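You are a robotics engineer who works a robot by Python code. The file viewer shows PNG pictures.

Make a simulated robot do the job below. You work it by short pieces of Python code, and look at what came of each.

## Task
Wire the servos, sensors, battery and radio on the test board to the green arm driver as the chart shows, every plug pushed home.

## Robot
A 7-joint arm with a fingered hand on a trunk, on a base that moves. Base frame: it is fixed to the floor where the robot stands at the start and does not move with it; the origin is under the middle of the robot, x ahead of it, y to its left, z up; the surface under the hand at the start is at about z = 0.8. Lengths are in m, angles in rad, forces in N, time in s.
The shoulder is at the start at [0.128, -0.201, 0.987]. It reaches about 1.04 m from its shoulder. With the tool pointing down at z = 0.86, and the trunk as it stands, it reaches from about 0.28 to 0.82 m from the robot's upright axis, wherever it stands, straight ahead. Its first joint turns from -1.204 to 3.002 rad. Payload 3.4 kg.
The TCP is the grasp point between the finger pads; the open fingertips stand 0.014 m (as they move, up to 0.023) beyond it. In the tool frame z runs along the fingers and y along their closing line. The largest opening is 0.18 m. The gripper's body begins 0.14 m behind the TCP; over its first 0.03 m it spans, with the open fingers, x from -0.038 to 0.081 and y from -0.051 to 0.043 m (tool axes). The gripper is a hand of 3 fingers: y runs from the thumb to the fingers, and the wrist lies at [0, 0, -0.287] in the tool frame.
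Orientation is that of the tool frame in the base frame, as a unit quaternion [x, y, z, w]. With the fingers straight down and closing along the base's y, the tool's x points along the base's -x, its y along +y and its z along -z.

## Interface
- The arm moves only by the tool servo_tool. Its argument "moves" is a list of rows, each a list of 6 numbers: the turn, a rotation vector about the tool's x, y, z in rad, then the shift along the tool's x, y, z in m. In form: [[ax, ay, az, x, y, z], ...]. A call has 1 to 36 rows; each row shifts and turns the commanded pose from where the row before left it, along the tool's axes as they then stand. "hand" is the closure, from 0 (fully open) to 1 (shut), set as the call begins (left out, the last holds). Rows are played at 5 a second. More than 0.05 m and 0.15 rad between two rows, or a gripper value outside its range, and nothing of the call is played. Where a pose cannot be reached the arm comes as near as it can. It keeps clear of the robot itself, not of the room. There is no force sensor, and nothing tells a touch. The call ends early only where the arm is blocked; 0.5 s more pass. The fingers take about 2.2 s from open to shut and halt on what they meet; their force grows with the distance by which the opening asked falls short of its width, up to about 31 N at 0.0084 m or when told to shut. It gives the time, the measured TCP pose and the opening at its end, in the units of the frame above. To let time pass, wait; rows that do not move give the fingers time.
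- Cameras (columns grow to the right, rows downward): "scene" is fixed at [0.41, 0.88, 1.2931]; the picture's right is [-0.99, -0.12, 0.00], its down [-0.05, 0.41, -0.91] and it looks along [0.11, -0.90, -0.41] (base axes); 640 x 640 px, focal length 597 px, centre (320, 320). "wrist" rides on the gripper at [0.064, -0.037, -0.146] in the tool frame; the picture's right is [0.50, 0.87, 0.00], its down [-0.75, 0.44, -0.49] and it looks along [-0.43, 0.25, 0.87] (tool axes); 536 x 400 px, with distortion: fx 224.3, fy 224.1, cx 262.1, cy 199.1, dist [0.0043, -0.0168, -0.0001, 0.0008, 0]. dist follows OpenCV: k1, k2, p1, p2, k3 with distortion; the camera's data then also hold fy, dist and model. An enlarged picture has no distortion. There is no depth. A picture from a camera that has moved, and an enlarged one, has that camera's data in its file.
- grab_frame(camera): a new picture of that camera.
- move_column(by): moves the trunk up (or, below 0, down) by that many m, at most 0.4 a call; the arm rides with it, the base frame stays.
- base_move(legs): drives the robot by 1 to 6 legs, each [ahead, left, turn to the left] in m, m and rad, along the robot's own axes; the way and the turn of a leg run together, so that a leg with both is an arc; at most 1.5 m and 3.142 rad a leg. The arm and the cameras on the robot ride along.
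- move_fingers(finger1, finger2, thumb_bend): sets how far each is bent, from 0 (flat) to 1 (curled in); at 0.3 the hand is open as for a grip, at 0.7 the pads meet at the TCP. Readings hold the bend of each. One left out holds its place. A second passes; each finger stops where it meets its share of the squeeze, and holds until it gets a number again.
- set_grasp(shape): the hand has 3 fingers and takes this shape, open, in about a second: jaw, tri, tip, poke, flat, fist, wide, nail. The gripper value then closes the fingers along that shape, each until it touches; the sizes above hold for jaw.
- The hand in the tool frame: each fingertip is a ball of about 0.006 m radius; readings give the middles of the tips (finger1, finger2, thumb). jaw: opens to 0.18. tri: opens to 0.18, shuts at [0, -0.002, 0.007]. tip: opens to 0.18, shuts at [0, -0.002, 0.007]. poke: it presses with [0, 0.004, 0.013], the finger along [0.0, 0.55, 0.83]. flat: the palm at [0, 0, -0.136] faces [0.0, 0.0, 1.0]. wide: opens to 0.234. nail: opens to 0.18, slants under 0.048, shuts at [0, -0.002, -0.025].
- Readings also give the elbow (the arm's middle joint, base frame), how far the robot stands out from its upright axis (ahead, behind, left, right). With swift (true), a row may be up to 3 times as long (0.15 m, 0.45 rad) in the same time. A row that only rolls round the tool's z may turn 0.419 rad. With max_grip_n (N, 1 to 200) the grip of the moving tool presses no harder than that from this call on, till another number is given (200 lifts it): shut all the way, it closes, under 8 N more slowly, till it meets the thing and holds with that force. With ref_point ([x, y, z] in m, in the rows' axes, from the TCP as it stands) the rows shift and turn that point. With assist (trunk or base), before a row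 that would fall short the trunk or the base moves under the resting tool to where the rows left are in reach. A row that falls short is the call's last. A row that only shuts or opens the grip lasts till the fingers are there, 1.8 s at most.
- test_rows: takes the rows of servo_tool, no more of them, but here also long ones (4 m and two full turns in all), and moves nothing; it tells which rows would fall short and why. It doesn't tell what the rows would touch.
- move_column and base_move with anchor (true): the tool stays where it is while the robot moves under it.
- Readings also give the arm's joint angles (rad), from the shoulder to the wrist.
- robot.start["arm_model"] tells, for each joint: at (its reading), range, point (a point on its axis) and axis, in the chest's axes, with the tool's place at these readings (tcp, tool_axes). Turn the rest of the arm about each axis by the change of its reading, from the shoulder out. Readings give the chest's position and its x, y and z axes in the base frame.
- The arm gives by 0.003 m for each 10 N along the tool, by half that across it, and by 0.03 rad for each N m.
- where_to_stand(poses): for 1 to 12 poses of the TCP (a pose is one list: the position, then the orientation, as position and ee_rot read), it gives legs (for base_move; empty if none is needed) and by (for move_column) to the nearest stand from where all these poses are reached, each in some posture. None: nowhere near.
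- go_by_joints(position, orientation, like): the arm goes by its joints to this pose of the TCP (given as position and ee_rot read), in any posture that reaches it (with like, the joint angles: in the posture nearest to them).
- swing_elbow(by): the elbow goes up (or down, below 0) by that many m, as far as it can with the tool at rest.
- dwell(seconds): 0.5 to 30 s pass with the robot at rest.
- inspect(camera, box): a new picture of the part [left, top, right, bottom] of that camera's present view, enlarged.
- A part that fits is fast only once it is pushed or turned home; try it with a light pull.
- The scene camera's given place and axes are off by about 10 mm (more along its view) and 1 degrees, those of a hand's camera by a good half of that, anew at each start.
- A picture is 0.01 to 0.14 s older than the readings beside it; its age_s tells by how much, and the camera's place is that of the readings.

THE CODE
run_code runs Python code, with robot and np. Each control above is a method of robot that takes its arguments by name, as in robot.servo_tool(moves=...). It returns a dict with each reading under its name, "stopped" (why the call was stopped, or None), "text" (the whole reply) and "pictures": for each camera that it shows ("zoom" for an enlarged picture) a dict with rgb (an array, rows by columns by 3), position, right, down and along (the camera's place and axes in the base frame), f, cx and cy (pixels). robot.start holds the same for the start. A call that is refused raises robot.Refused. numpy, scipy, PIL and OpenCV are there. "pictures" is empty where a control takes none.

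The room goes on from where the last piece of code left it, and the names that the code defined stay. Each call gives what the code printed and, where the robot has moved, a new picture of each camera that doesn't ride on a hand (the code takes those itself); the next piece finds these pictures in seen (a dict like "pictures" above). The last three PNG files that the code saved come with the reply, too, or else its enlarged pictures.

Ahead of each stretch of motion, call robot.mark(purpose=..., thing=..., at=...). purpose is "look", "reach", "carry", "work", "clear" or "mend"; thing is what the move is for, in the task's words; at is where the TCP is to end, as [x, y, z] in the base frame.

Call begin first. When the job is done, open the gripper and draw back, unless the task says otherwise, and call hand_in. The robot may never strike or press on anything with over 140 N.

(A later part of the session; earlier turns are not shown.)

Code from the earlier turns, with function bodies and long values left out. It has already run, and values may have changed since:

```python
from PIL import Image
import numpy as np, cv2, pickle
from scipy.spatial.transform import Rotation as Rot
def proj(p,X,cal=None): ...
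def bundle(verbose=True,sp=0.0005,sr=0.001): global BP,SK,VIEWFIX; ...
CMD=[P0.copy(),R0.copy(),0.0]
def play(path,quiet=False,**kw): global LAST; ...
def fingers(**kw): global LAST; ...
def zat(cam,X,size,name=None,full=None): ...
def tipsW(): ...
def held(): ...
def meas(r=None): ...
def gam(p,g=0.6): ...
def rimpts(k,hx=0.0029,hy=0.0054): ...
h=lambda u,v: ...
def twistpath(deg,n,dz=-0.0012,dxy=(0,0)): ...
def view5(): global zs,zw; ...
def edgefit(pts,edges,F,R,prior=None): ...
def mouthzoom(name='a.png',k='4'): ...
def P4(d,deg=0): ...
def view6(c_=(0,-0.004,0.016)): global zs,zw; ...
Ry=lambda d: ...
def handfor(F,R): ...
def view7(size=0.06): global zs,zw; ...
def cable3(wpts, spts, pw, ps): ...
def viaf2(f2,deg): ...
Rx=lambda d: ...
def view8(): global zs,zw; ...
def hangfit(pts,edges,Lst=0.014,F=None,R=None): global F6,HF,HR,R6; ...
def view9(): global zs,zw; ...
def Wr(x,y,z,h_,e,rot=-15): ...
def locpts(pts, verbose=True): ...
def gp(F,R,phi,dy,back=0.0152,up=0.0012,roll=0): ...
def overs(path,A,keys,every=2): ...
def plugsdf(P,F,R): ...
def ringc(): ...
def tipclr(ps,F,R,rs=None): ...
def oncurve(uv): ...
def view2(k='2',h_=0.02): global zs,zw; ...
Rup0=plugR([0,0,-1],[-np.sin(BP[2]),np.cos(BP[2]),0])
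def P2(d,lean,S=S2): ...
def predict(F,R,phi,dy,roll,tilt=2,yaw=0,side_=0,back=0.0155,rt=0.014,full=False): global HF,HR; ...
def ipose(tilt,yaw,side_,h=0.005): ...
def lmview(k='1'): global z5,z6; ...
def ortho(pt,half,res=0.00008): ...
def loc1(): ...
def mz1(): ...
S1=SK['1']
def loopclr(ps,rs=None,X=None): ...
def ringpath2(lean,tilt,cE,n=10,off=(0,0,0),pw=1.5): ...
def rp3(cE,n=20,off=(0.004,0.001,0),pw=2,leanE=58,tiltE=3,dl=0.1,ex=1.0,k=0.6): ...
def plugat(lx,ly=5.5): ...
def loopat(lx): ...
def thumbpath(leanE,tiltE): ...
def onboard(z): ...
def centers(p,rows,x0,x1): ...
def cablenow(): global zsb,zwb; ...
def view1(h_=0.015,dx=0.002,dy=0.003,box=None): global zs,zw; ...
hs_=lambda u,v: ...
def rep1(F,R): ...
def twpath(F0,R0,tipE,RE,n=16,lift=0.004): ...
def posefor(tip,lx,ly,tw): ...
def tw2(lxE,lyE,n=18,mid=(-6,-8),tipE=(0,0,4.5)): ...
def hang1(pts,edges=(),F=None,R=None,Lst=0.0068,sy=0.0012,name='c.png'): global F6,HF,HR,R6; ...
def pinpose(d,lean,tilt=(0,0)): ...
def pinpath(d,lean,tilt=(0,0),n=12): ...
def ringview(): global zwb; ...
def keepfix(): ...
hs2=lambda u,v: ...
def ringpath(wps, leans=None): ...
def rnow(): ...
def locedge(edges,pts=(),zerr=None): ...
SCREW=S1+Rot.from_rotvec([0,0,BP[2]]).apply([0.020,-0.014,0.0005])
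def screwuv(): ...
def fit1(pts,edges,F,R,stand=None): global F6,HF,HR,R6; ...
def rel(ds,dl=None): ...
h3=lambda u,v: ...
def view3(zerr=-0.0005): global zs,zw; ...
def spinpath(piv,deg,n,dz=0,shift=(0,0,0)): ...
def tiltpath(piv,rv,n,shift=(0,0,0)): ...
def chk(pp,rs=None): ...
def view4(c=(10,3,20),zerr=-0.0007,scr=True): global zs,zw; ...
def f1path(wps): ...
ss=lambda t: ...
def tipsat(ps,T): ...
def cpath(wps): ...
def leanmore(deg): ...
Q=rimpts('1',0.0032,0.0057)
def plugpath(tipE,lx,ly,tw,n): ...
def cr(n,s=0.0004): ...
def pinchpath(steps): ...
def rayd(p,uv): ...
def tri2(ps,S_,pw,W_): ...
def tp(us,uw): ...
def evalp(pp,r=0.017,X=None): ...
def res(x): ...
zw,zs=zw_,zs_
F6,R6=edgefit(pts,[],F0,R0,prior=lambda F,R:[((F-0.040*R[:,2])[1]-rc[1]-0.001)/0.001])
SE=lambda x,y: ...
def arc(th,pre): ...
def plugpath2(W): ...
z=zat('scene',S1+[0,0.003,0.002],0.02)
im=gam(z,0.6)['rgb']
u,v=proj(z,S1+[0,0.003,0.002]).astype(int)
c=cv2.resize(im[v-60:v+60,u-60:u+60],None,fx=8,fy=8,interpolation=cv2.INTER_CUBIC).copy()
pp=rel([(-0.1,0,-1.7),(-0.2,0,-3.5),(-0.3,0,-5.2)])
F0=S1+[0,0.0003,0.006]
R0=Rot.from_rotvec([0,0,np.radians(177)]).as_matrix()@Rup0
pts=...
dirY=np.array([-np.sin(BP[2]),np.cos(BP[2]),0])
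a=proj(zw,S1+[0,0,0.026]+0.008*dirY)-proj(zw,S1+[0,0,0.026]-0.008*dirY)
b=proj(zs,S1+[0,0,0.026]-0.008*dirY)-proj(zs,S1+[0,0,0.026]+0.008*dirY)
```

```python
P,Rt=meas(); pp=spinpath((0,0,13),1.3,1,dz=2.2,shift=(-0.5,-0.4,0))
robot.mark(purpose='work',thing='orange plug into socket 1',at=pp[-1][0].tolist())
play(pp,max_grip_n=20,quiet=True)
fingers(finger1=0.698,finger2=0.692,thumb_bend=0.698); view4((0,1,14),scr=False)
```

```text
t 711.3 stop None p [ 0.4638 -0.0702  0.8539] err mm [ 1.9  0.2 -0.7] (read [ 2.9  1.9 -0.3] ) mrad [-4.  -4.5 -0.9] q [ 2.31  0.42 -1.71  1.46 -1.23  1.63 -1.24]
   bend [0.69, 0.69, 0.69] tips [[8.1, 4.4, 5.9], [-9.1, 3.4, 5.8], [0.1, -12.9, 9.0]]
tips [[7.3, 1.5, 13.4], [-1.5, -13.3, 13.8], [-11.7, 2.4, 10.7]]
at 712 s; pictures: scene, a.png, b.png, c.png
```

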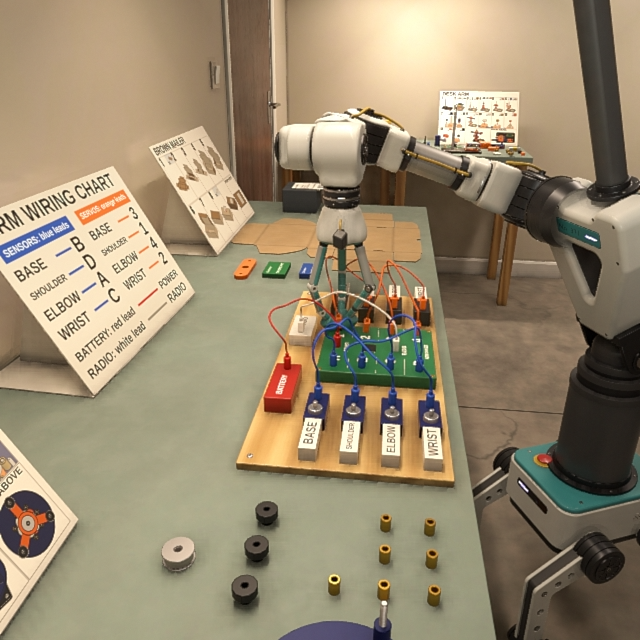

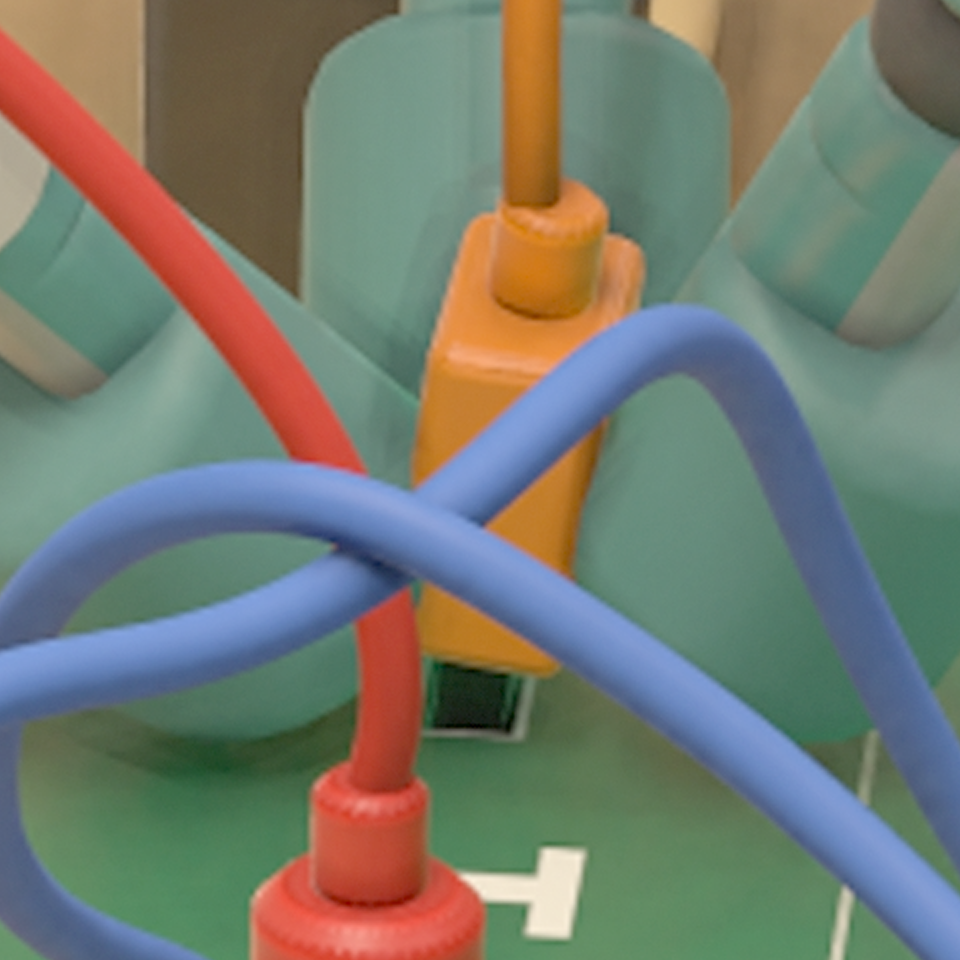

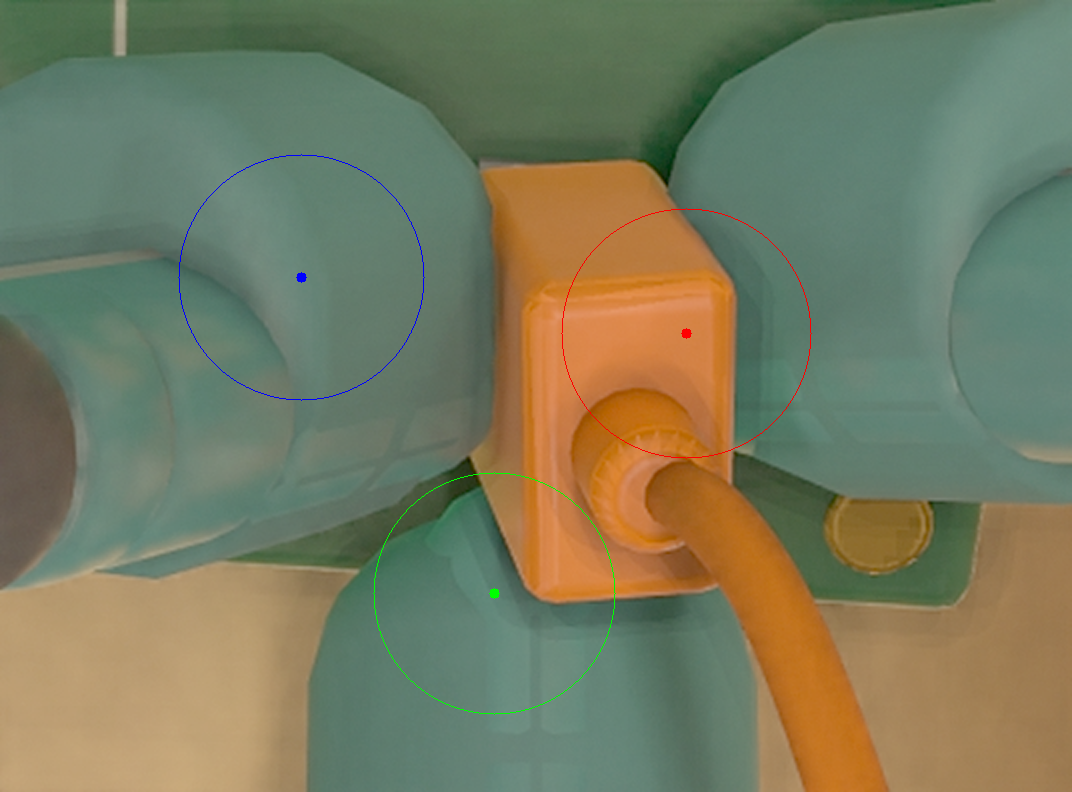

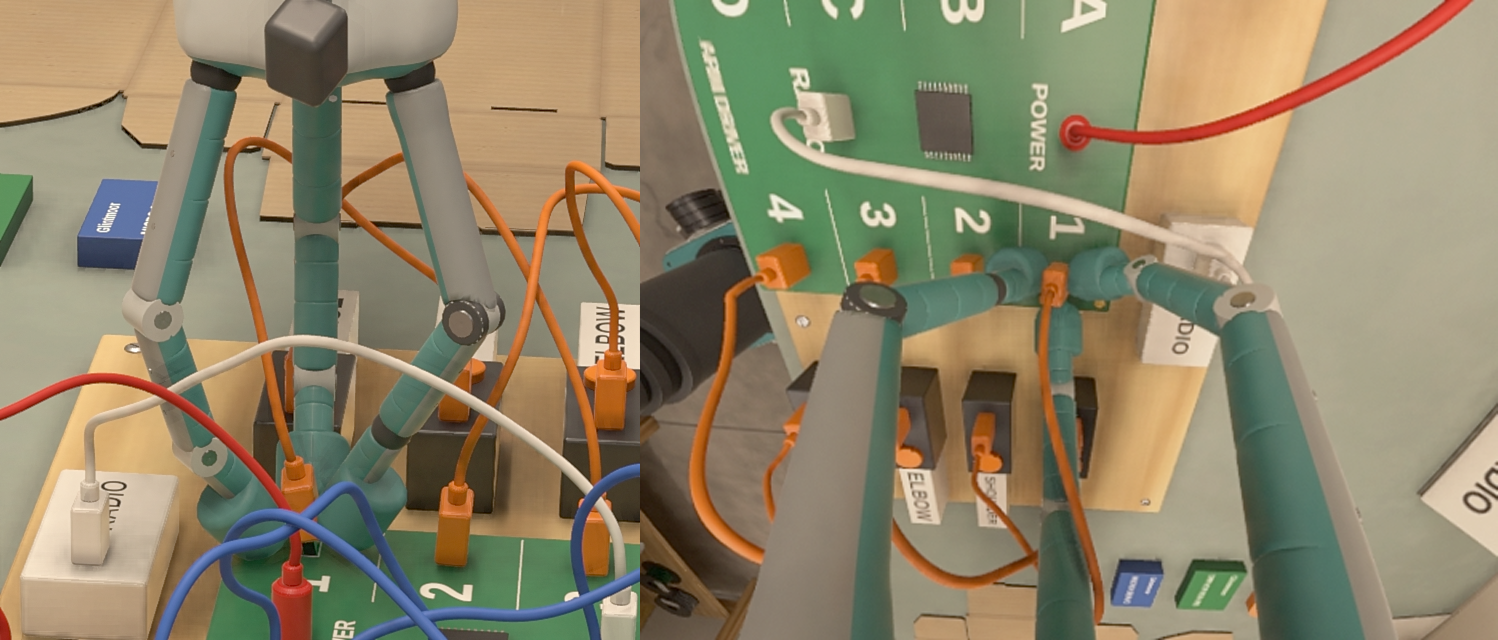

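```python
robot.mark(purpose='mend',thing='orange plug in socket 1',at=CMD[0].tolist())
fingers(finger1=0.678,finger2=0.683,thumb_bend=0.678); view4((0,1,14),scr=False)
```

```text
t 713.4 stop None p [ 0.4635 -0.0701  0.8538] err mm [ 1.6  0.3 -0.8] (read [ 2.7  2.  -0.3] ) mrad [-4.  -4.7 -0.9] q [ 2.31  0.42 -1.71  1.46 -1.23  1.63 -1.24]
   bend [0.67, 0.68, 0.67] tips [[12.7, 7.7, 6.9], [-9.5, 6.2, 6.8], [-0.4, -12.1, 6.4]]
tips [[12.1, 4.1, 12.2], [0.5, -14.9, 12.7], [-11.5, 1.7, 13.2]]
at 714 s; pictures: scene, a.png, b.png, c.png
```

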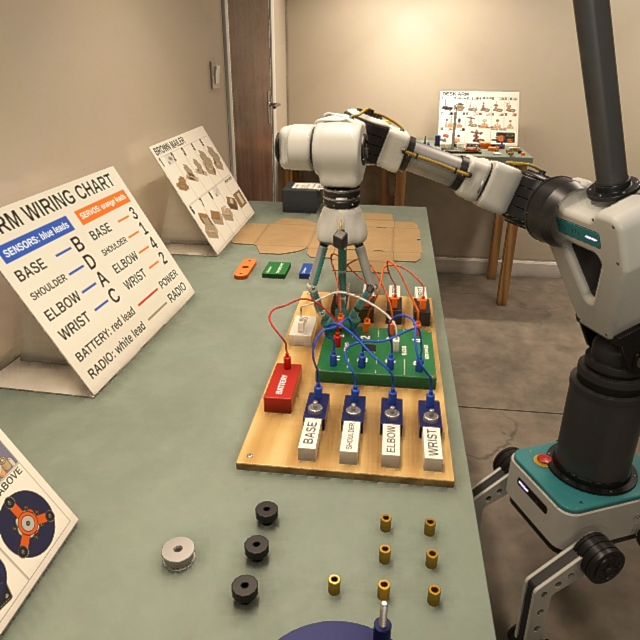

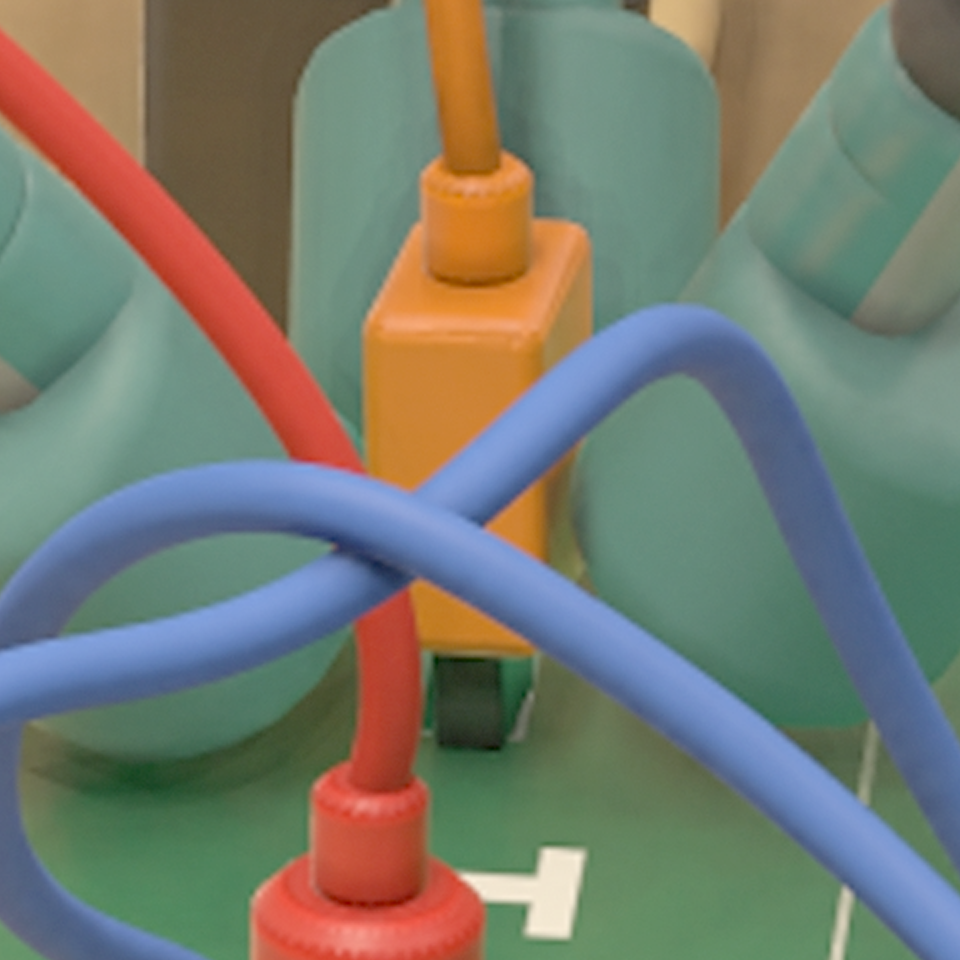

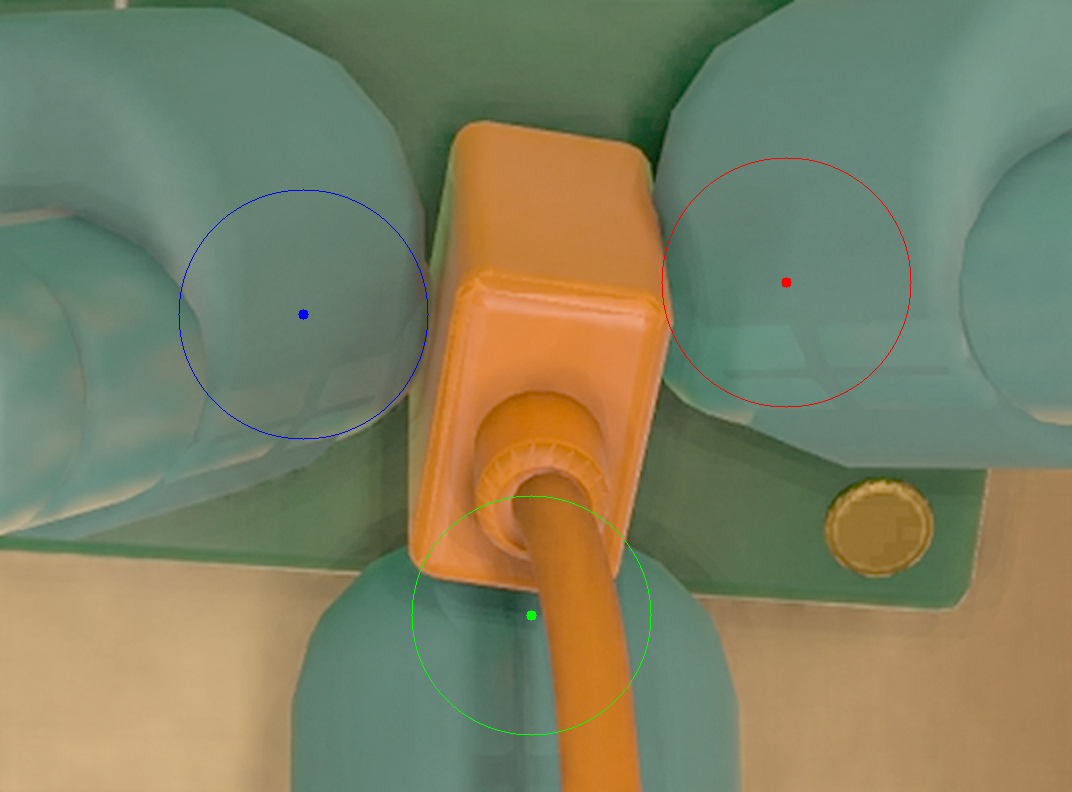

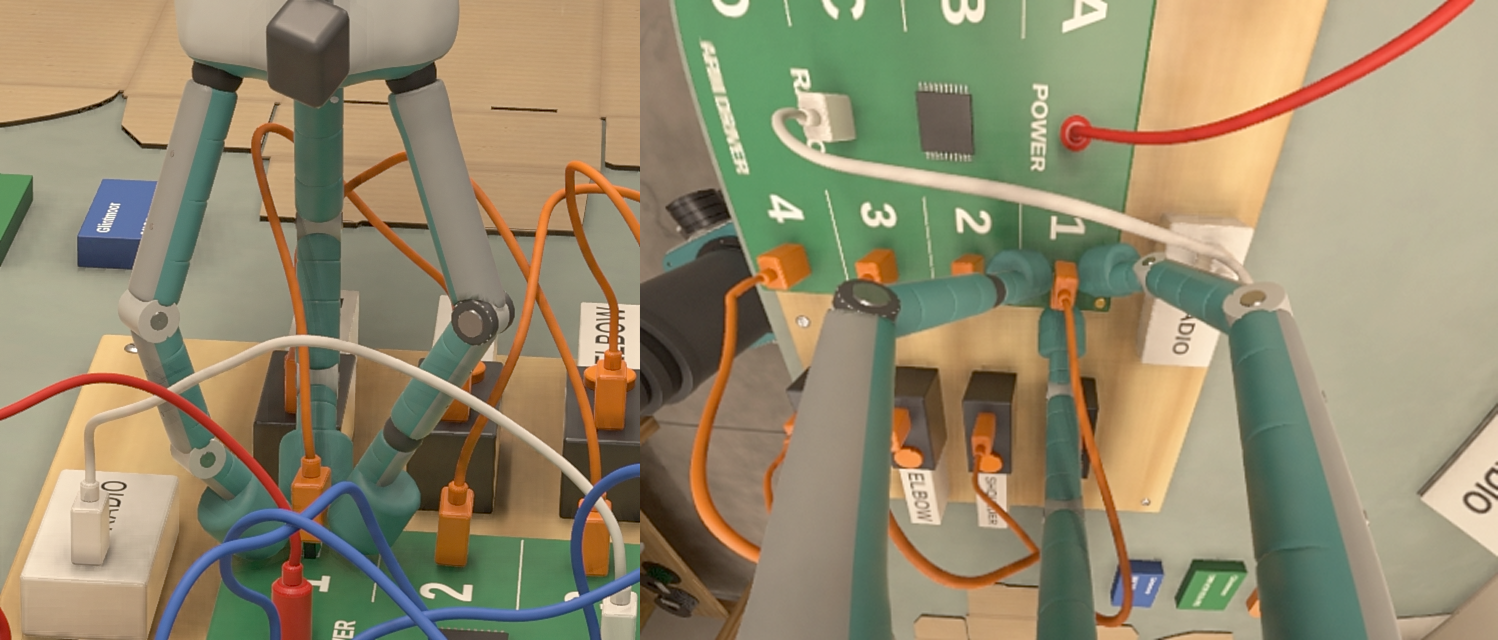

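```python
robot.mark(purpose='mend',thing='orange plug in socket 1',at=CMD[0].tolist())
play(rel([(0,0,1.5)]),max_grip_n=10,quiet=True)
fingers(finger1=0.692,finger2=0.686,thumb_bend=0.692); view4((0,1,14),scr=False)
```

```text
t 715.2 stop None p [ 0.4647 -0.0706  0.8558] err mm [ 2.8 -0.2 -0.3] (read [3.3 0.2 0.4] ) mrad [-2.7 -4.7 -1.2] q [ 2.31  0.42 -1.71  1.46 -1.22  1.63 -1.24]
   bend [0.67, 0.68, 0.69] tips [[10.2, 6.3, 9.2], [-9.5, 6.2, 6.8], [-0.3, -10.3, 8.1]]
tips [[10.8, 2.0, 12.0], [1.6, -15.4, 14.7], [-8.7, 0.4, 13.5]]
at 715 s; pictures: scene, a.png, b.png, c.png
```

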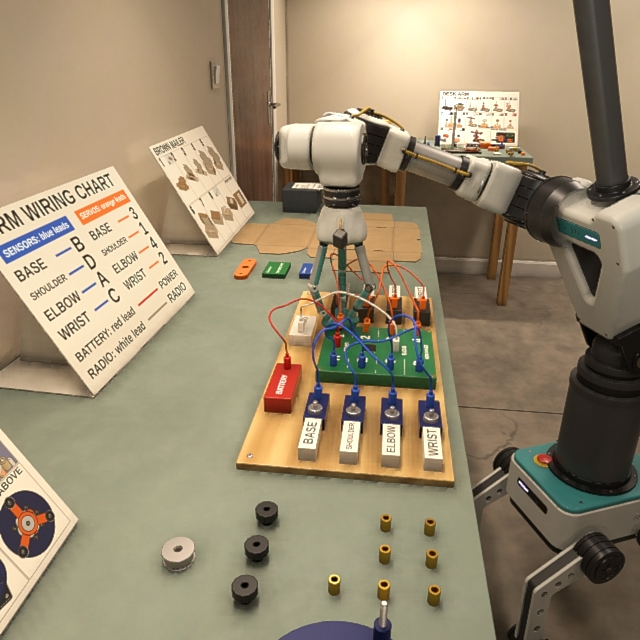

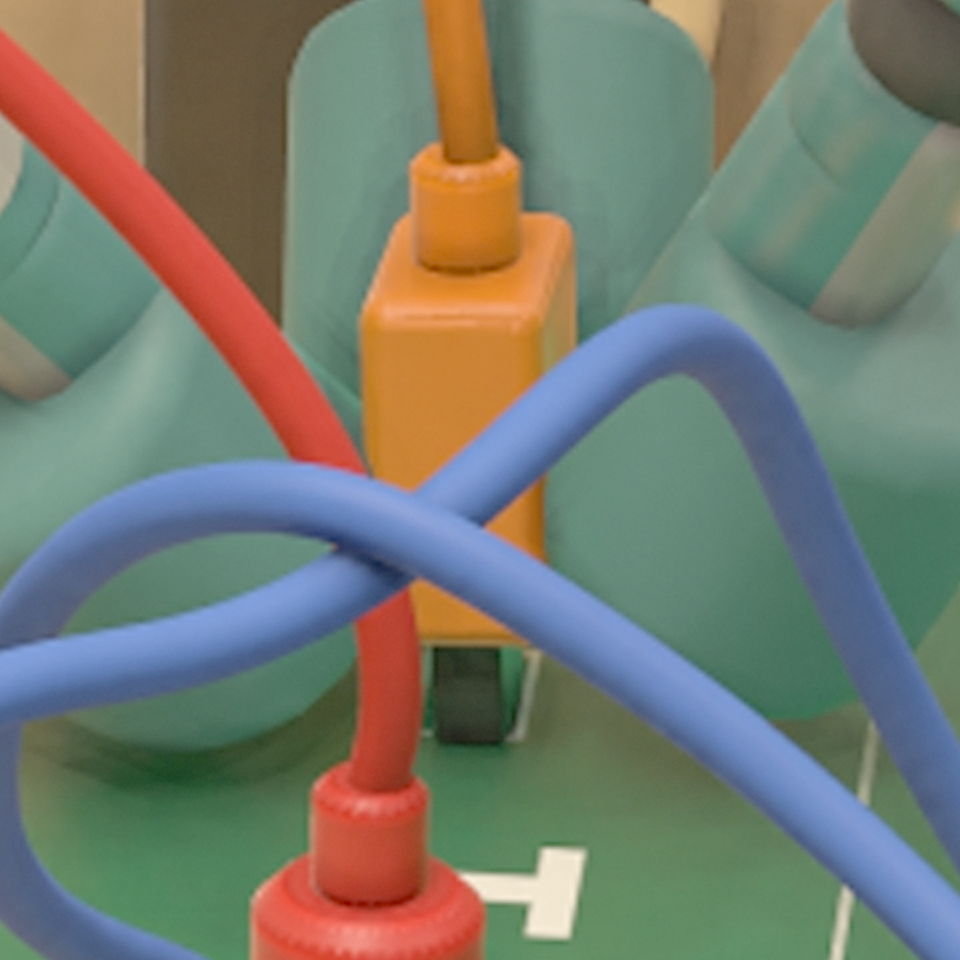

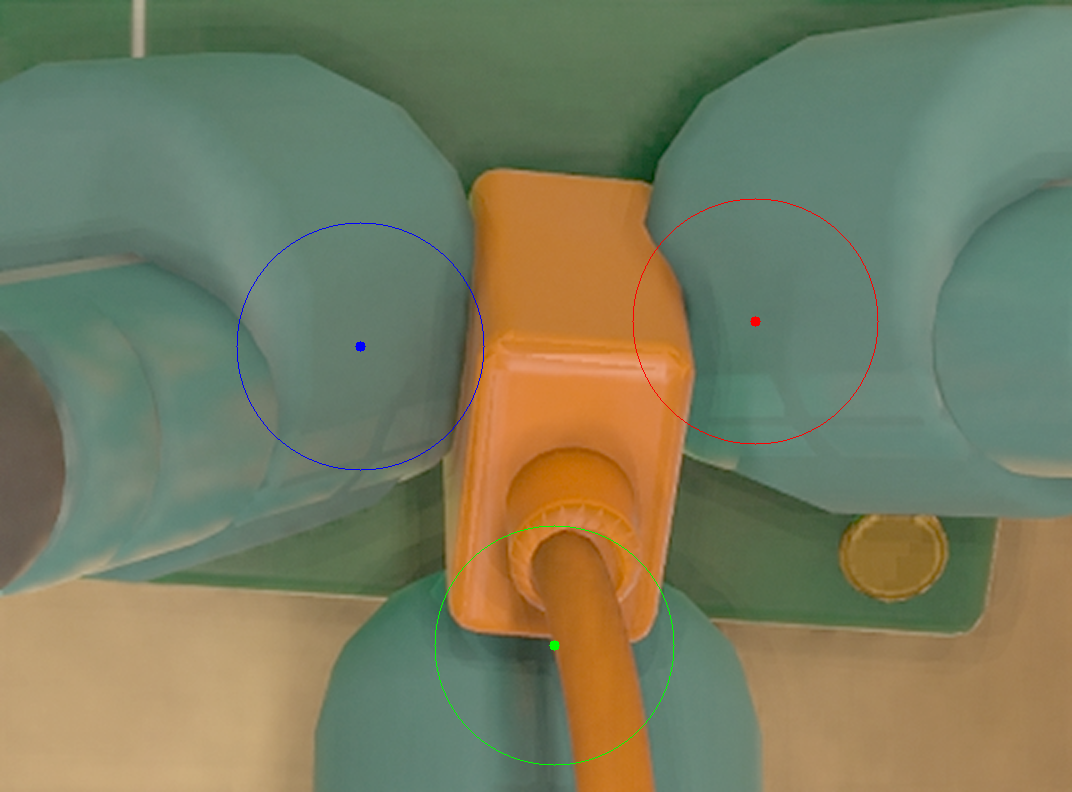

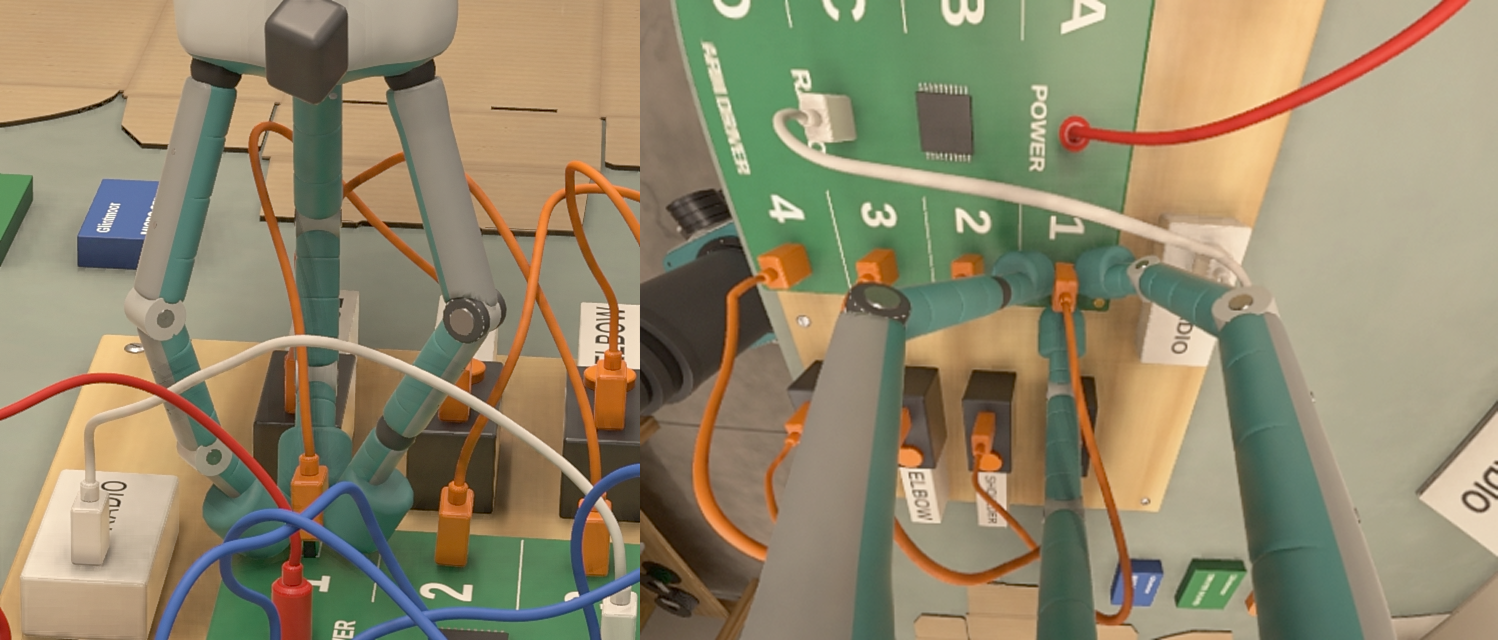

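```python
locedge([],[(zw,SCREW,h(893,552))],zerr=-0.0002)
pts=[('w',cr('rt1'),h(489,348)),('w',cr('rb1'),h(688,360)),('w',cr('rt2'),h(458,623)),('w',cr('rb2'),h(648,637)),('w',cr('ft1'),h(482,174)),('w',[0,0,-0.0255],h(573,567)),
     ('s',cr('rb1'),h3(367,320)),('s',cr('rt1'),h3(533,325)),('s',cr('rt2'),h3(568,219)),('s',cr('rb2'),h3(402,213)),('s',[0,0,-0.026],h3(465,163)),('s',[-0.0045,-0.002,0.0073],h3(436,742)),('s',[-0.0045,0.002,0.0073],h3(503,745))]
fit1(pts,[('s','fb1','ft1',h3(470,646)),('w','ft1','fb1',h(570,175))],F6,R6)
print(np.round((tipsW()-S1)*1e3,1).tolist())
```

```text
fix [-0.5 -1.3 -0.8  1.7 -0.6 -0.3] [-0.01 -0.04 -0.05] true err [ 2.1  1.5 -0.3]
res [ 0.6 -0.  -1.3 -0.   0.8 -0.1 -1.  -0.3  0.4  0.5 -0.  -0.4  0.8 -0.2 -0.7 -0.3 -0.9  0.   0.7  0.2 -0.  -0.6 -0.1  0.4  0.2  0.3  0.1 -0.2]
front [-0.1  1.4  6.6] tongue [-0.5  1.7 -0.9] top leans [ 2.9 -2.3] twist 178.3 boot [ 1.2  0.3 32.5]
  corners [[1.8, 6.1, -0.8], [-2.2, 6.3, -0.6], [1.3, -2.9, -1.2], [-2.7, -2.7, -1.0]]
tips in plug [[-3.1, -9.8, -5.7], [14.7, -1.4, -8.6], [-0.5, 9.7, -6.3]] ringc in plug [ 3.5 -0.8 -6.9]
[[10.1, 3.8, 11.9], [0.9, -13.6, 14.5], [-9.4, 2.2, 13.4]]
at 715 s; pictures: a.png
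```

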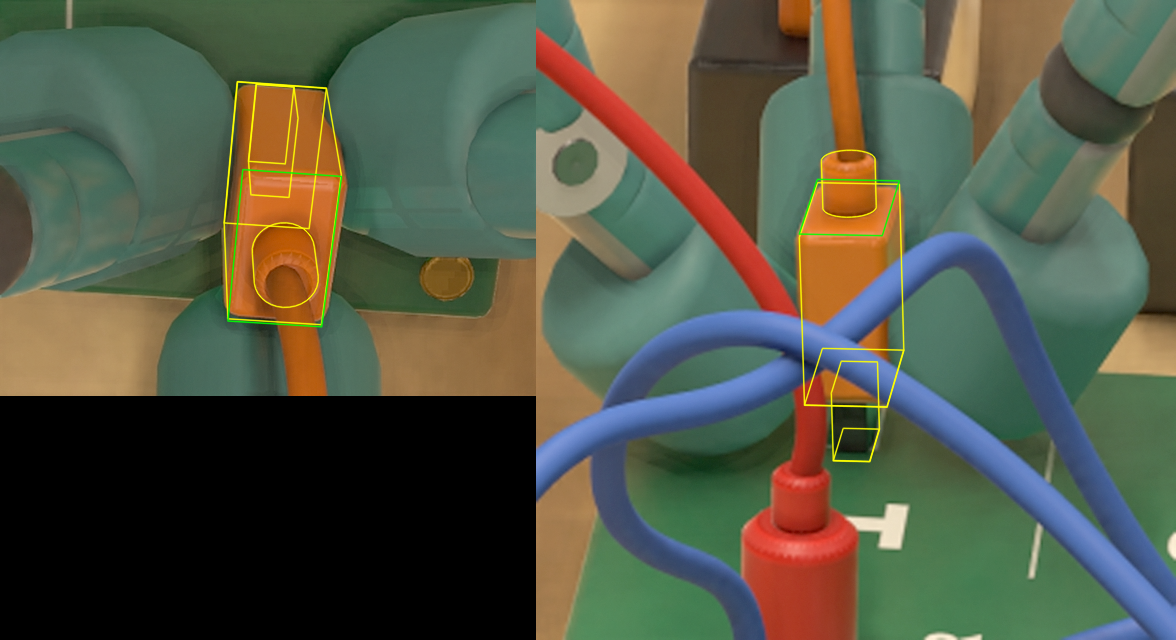

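```python
a=spinpath((0,1.5,5),1.5,1,dz=1.5,shift=(0.3,-2.0,0))[0]
pp=rel([(0,0,1.5)])+[a,(a[0]+[0,0,-0.0003],a[1],a[2]),(a[0]+[0,0,-0.002],a[1],a[2]),(a[0]+[0,0,-0.0034],a[1],a[2])]
robot.mark(purpose='work',thing='orange plug into socket 1',at=pp[-1][0].tolist())
play(pp); view4((0,1,14),scr=False)
```

```text
t 716.5 stop None p [ 0.4658 -0.0716  0.8551] err mm [3.6 0.7 0.9] (read [2.5 0.2 0.8] ) mrad [-1.2 -3.6 -0.4] q [ 2.31  0.43 -1.71  1.47 -1.23  1.63 -1.26]
   bend [0.68, 0.68, 0.69] tips [[10.2, 6.3, 9.2], [-9.5, 6.2, 6.8], [-0.3, -10.3, 8.1]]
tips [[11.8, 1.2, 11.3], [3.1, -16.4, 13.9], [-7.7, -0.9, 12.8]]
at 716 s; pictures: scene, a.png, b.png, c.png
```

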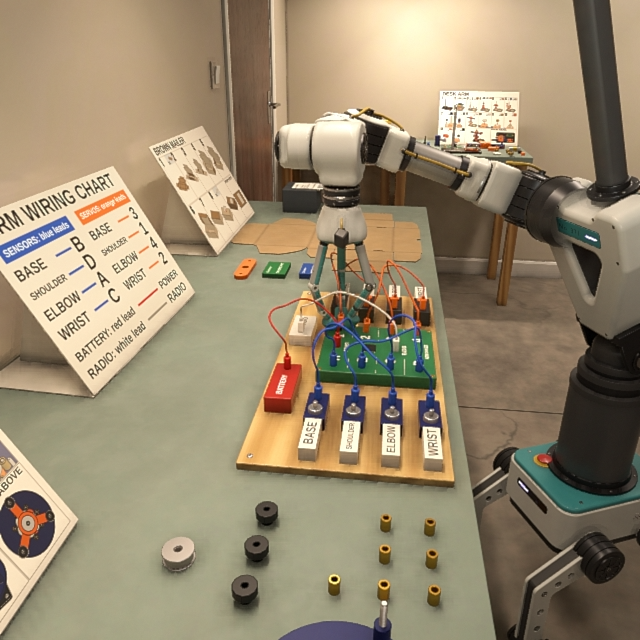

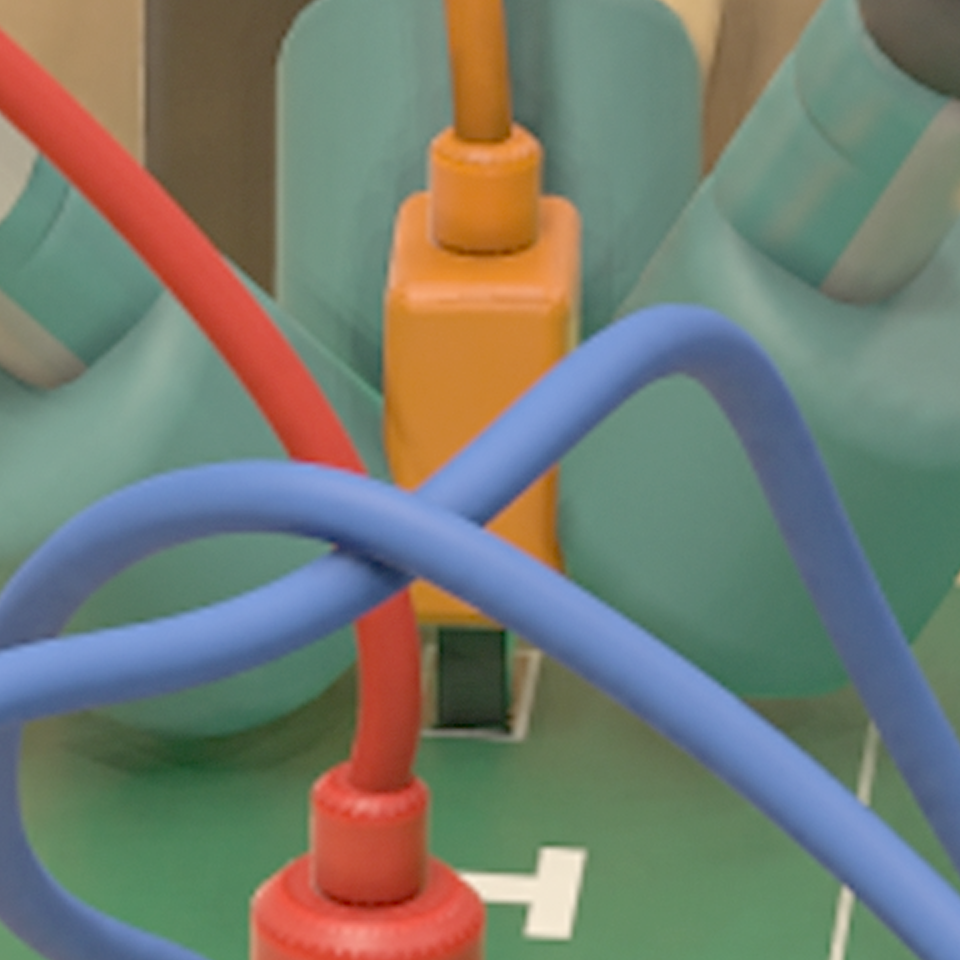

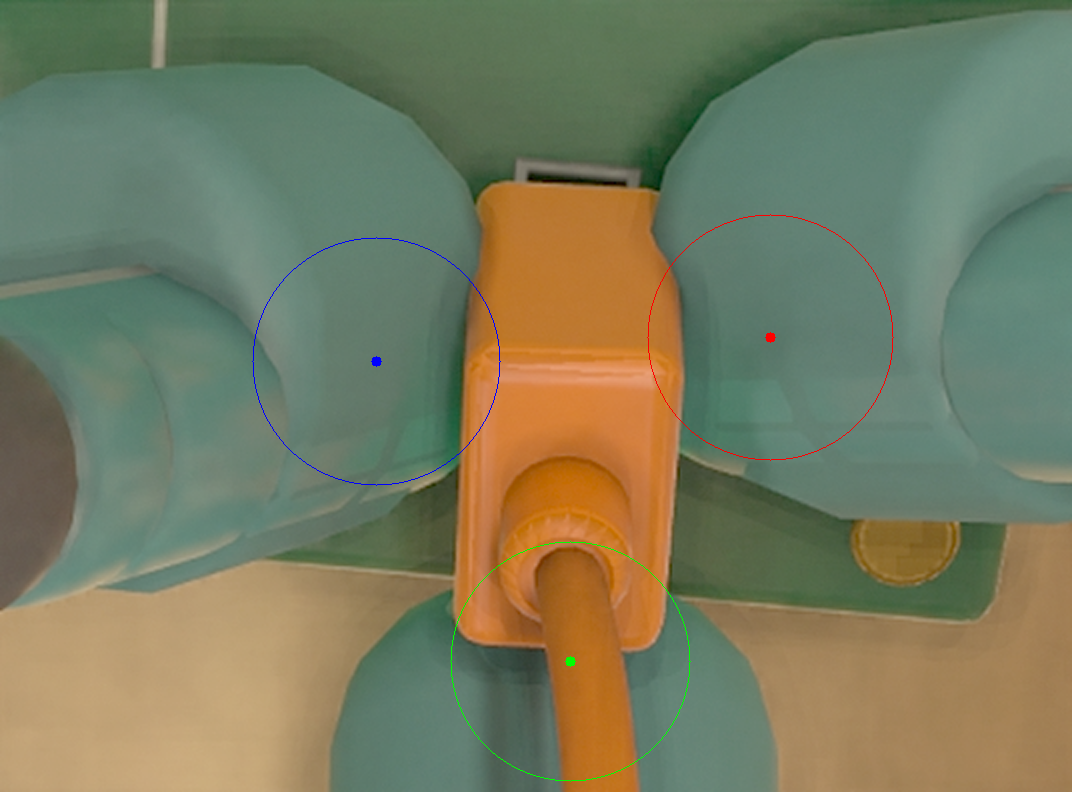

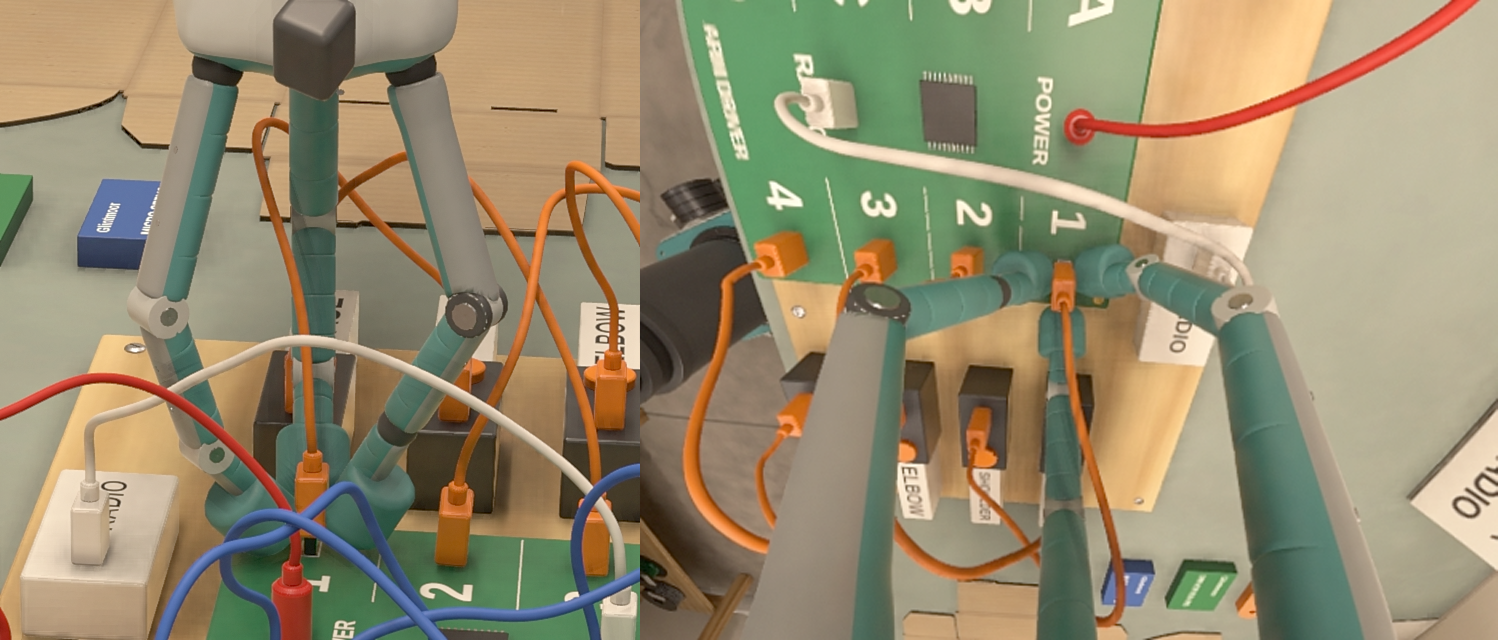

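```python
locedge([],[(zw,SCREW,h(905,538)),(zw,Q[0],h(516,158)),(zw,Q[1],h(642,169))],zerr=0.0008)
pts=[('w',cr('rt1'),h(474,357)),('w',cr('rb1'),h(677,364)),('w',cr('rt2'),h(461,636)),('w',cr('rb2'),h(657,644)),('w',cr('ft1'),h(485,187)),('w',[0,0,-0.0255],h(567,572)),
     ('s',cr('rb1'),h3(391,300)),('s',cr('rt1'),h3(557,304)),('s',cr('rt2'),h3(575,203)),('s',cr('rb2'),h3(406,198)),('s',[0,0,-0.026],h3(486,145)),('s',[-0.0045,-0.002,0.0073],h3(438,726)),('s',[-0.0045,0.002,0.0073],h3(506,728))]
fit1(pts,[('s','fb1','ft1',h3(470,628)),('w','ft1','fb1',h(570,185))],F6,R6)
print(np.round((tipsW()-S1)*1e3,1).tolist())
z=zat('scene',S1+[0,0.003,0.002],0.02); im=gam(z,0.6)['rgb']; u,v=proj(z,S1+[0,0.003,0.002]).astype(int)
c=cv2.resize(im[v-60:v+60,u-60:u+60],None,fx=8,fy=8,interpolation=cv2.INTER_CUBIC).copy()
for q in list(rimpts('1',0.0032,0.0057))+list(rimpts('1',0.0026,0.0051)):
    a,b=(proj(z,q)-[u-60,v-60])*8; cv2.circle(c,(int(a),int(b)),3,(255,255,0),-1)
Image.fromarray(c).save('c.png')
```

```text
fix [-1.4 -0.3 -0.1  0.2 -1.4 -0.3] [ 0.06  0.05  0.04 -0.03 -0.14 -0.02  0.02] true err [1.9 0.9 0.9]
res [ 0.8  0.  -1.1  0.   0.9 -0.1 -1.  -0.2  0.6  0.4 -0.1 -0.2  0.9 -0.1 -0.5 -0.1 -0.9 -0.   0.8  0.1 -0.1 -0.6 -0.   0.3  0.3  0.3  0.1 -0.1]
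front [-0.1 -0.4  6.8] tongue [-0.2 -0.1 -0.7] top leans [ 0.8 -2.3] twist 182.6 boot [ 0.2 -1.5 32.8]
  corners [[1.7, 4.4, -0.5], [-2.3, 4.3, -0.5], [1.9, -4.6, -0.9], [-2.1, -4.7, -0.8]]
tips in plug [[-1.8, -10.2, -4.5], [15.5, -1.0, -7.7], [-0.2, 9.4, -5.8]] ringc in plug [ 4.4 -0.9 -6. ]
[[10.1, 1.4, 11.2], [1.4, -16.2, 13.8], [-9.4, -0.7, 12.7]]
at 716 s; pictures: a.png, c.png
```

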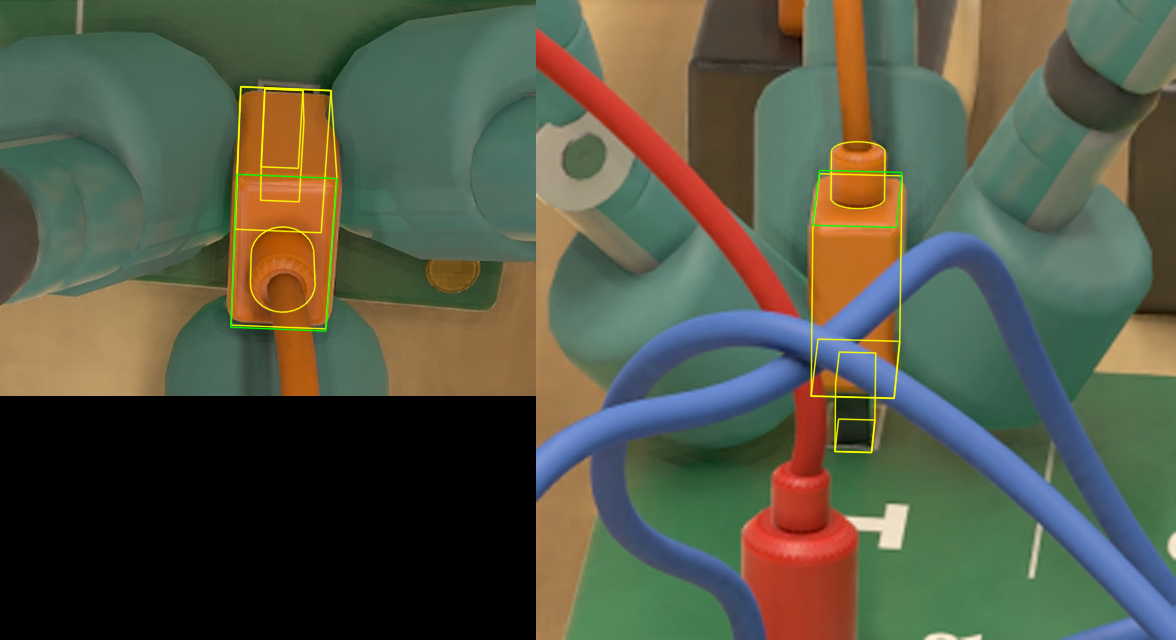

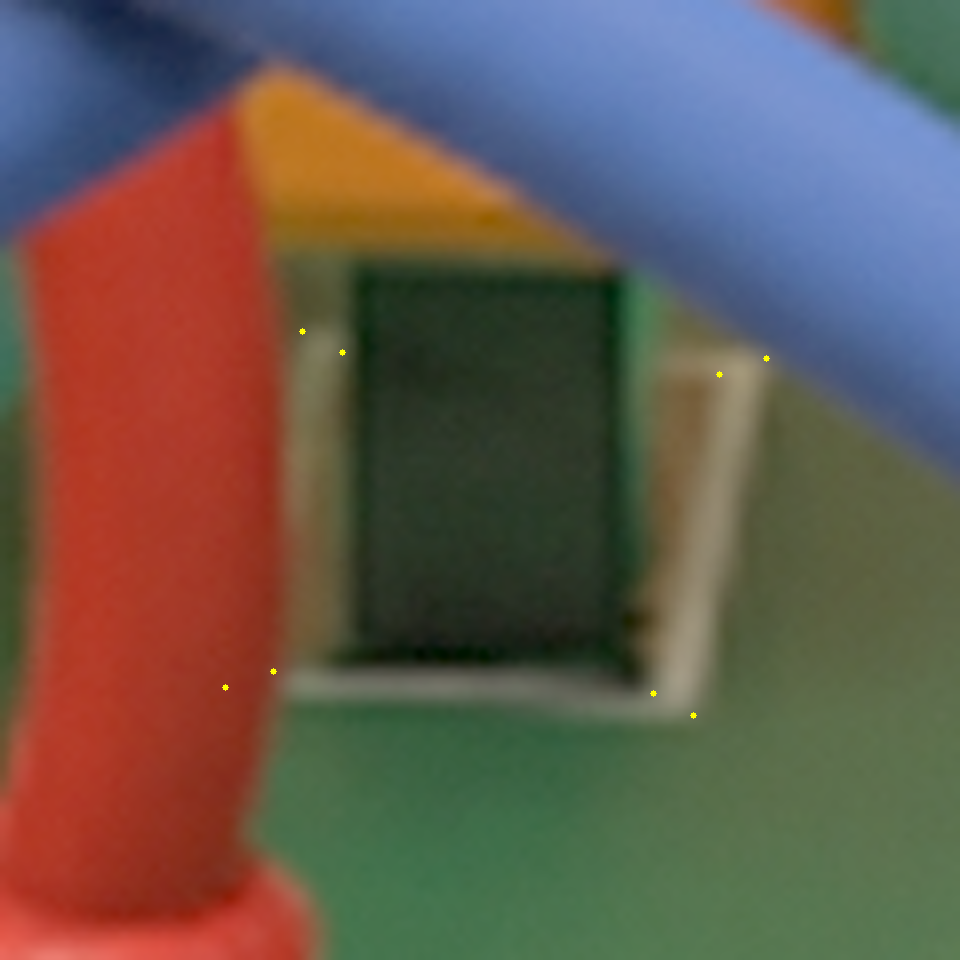

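```python
def wig(steps,piv=(0,0,0)):
    P,Rt=meas(); c=CMD[0]+(S1+np.array(piv)*1e-3-P); out=[]
    for d,deg in steps:
        D=Rot.from_rotvec([0,0,np.radians(deg)]).as_matrix(); out.append((c+D@(CMD[0]-c)+np.array(d)*1e-3,D@CMD[1],CMD[2]+np.radians(deg)))
    return out
pp=wig([((0.4,0.1,0),-1.5),((0.9,0.4,-0.3),-3.5),((0.4,0.9,-0.5),-3.5),((-0.3,0.3,-0.7),-2.5),((0.2,-0.6,-0.9),-2.5),((0.2,0.1,-1.0),-2.5)])
robot.mark(purpose='work',thing='orange plug into socket 1',at=pp[-1][0].tolist())
play(pp); view4((0,1,14),scr=False)
```

```text
t 717.7 stop None p [ 0.4647 -0.0732  0.854 ] err mm [ 2.5 -1.   0.8] (read [ 2.3 -0.3 -0.3] ) mrad [-5.1 -2.2 -3.8] q [ 2.31  0.43 -1.71  1.47 -1.23  1.63 -1.22]
   bend [0.68, 0.68, 0.69] tips [[9.0, 5.9, 8.4], [-9.5, 6.2, 6.8], [-0.3, -10.3, 8.1]]
tips [[10.1, -1.7, 11.0], [1.4, -18.0, 12.8], [-8.6, -2.0, 11.7]]
at 718 s; pictures: scene, a.png, b.png, c.png
```

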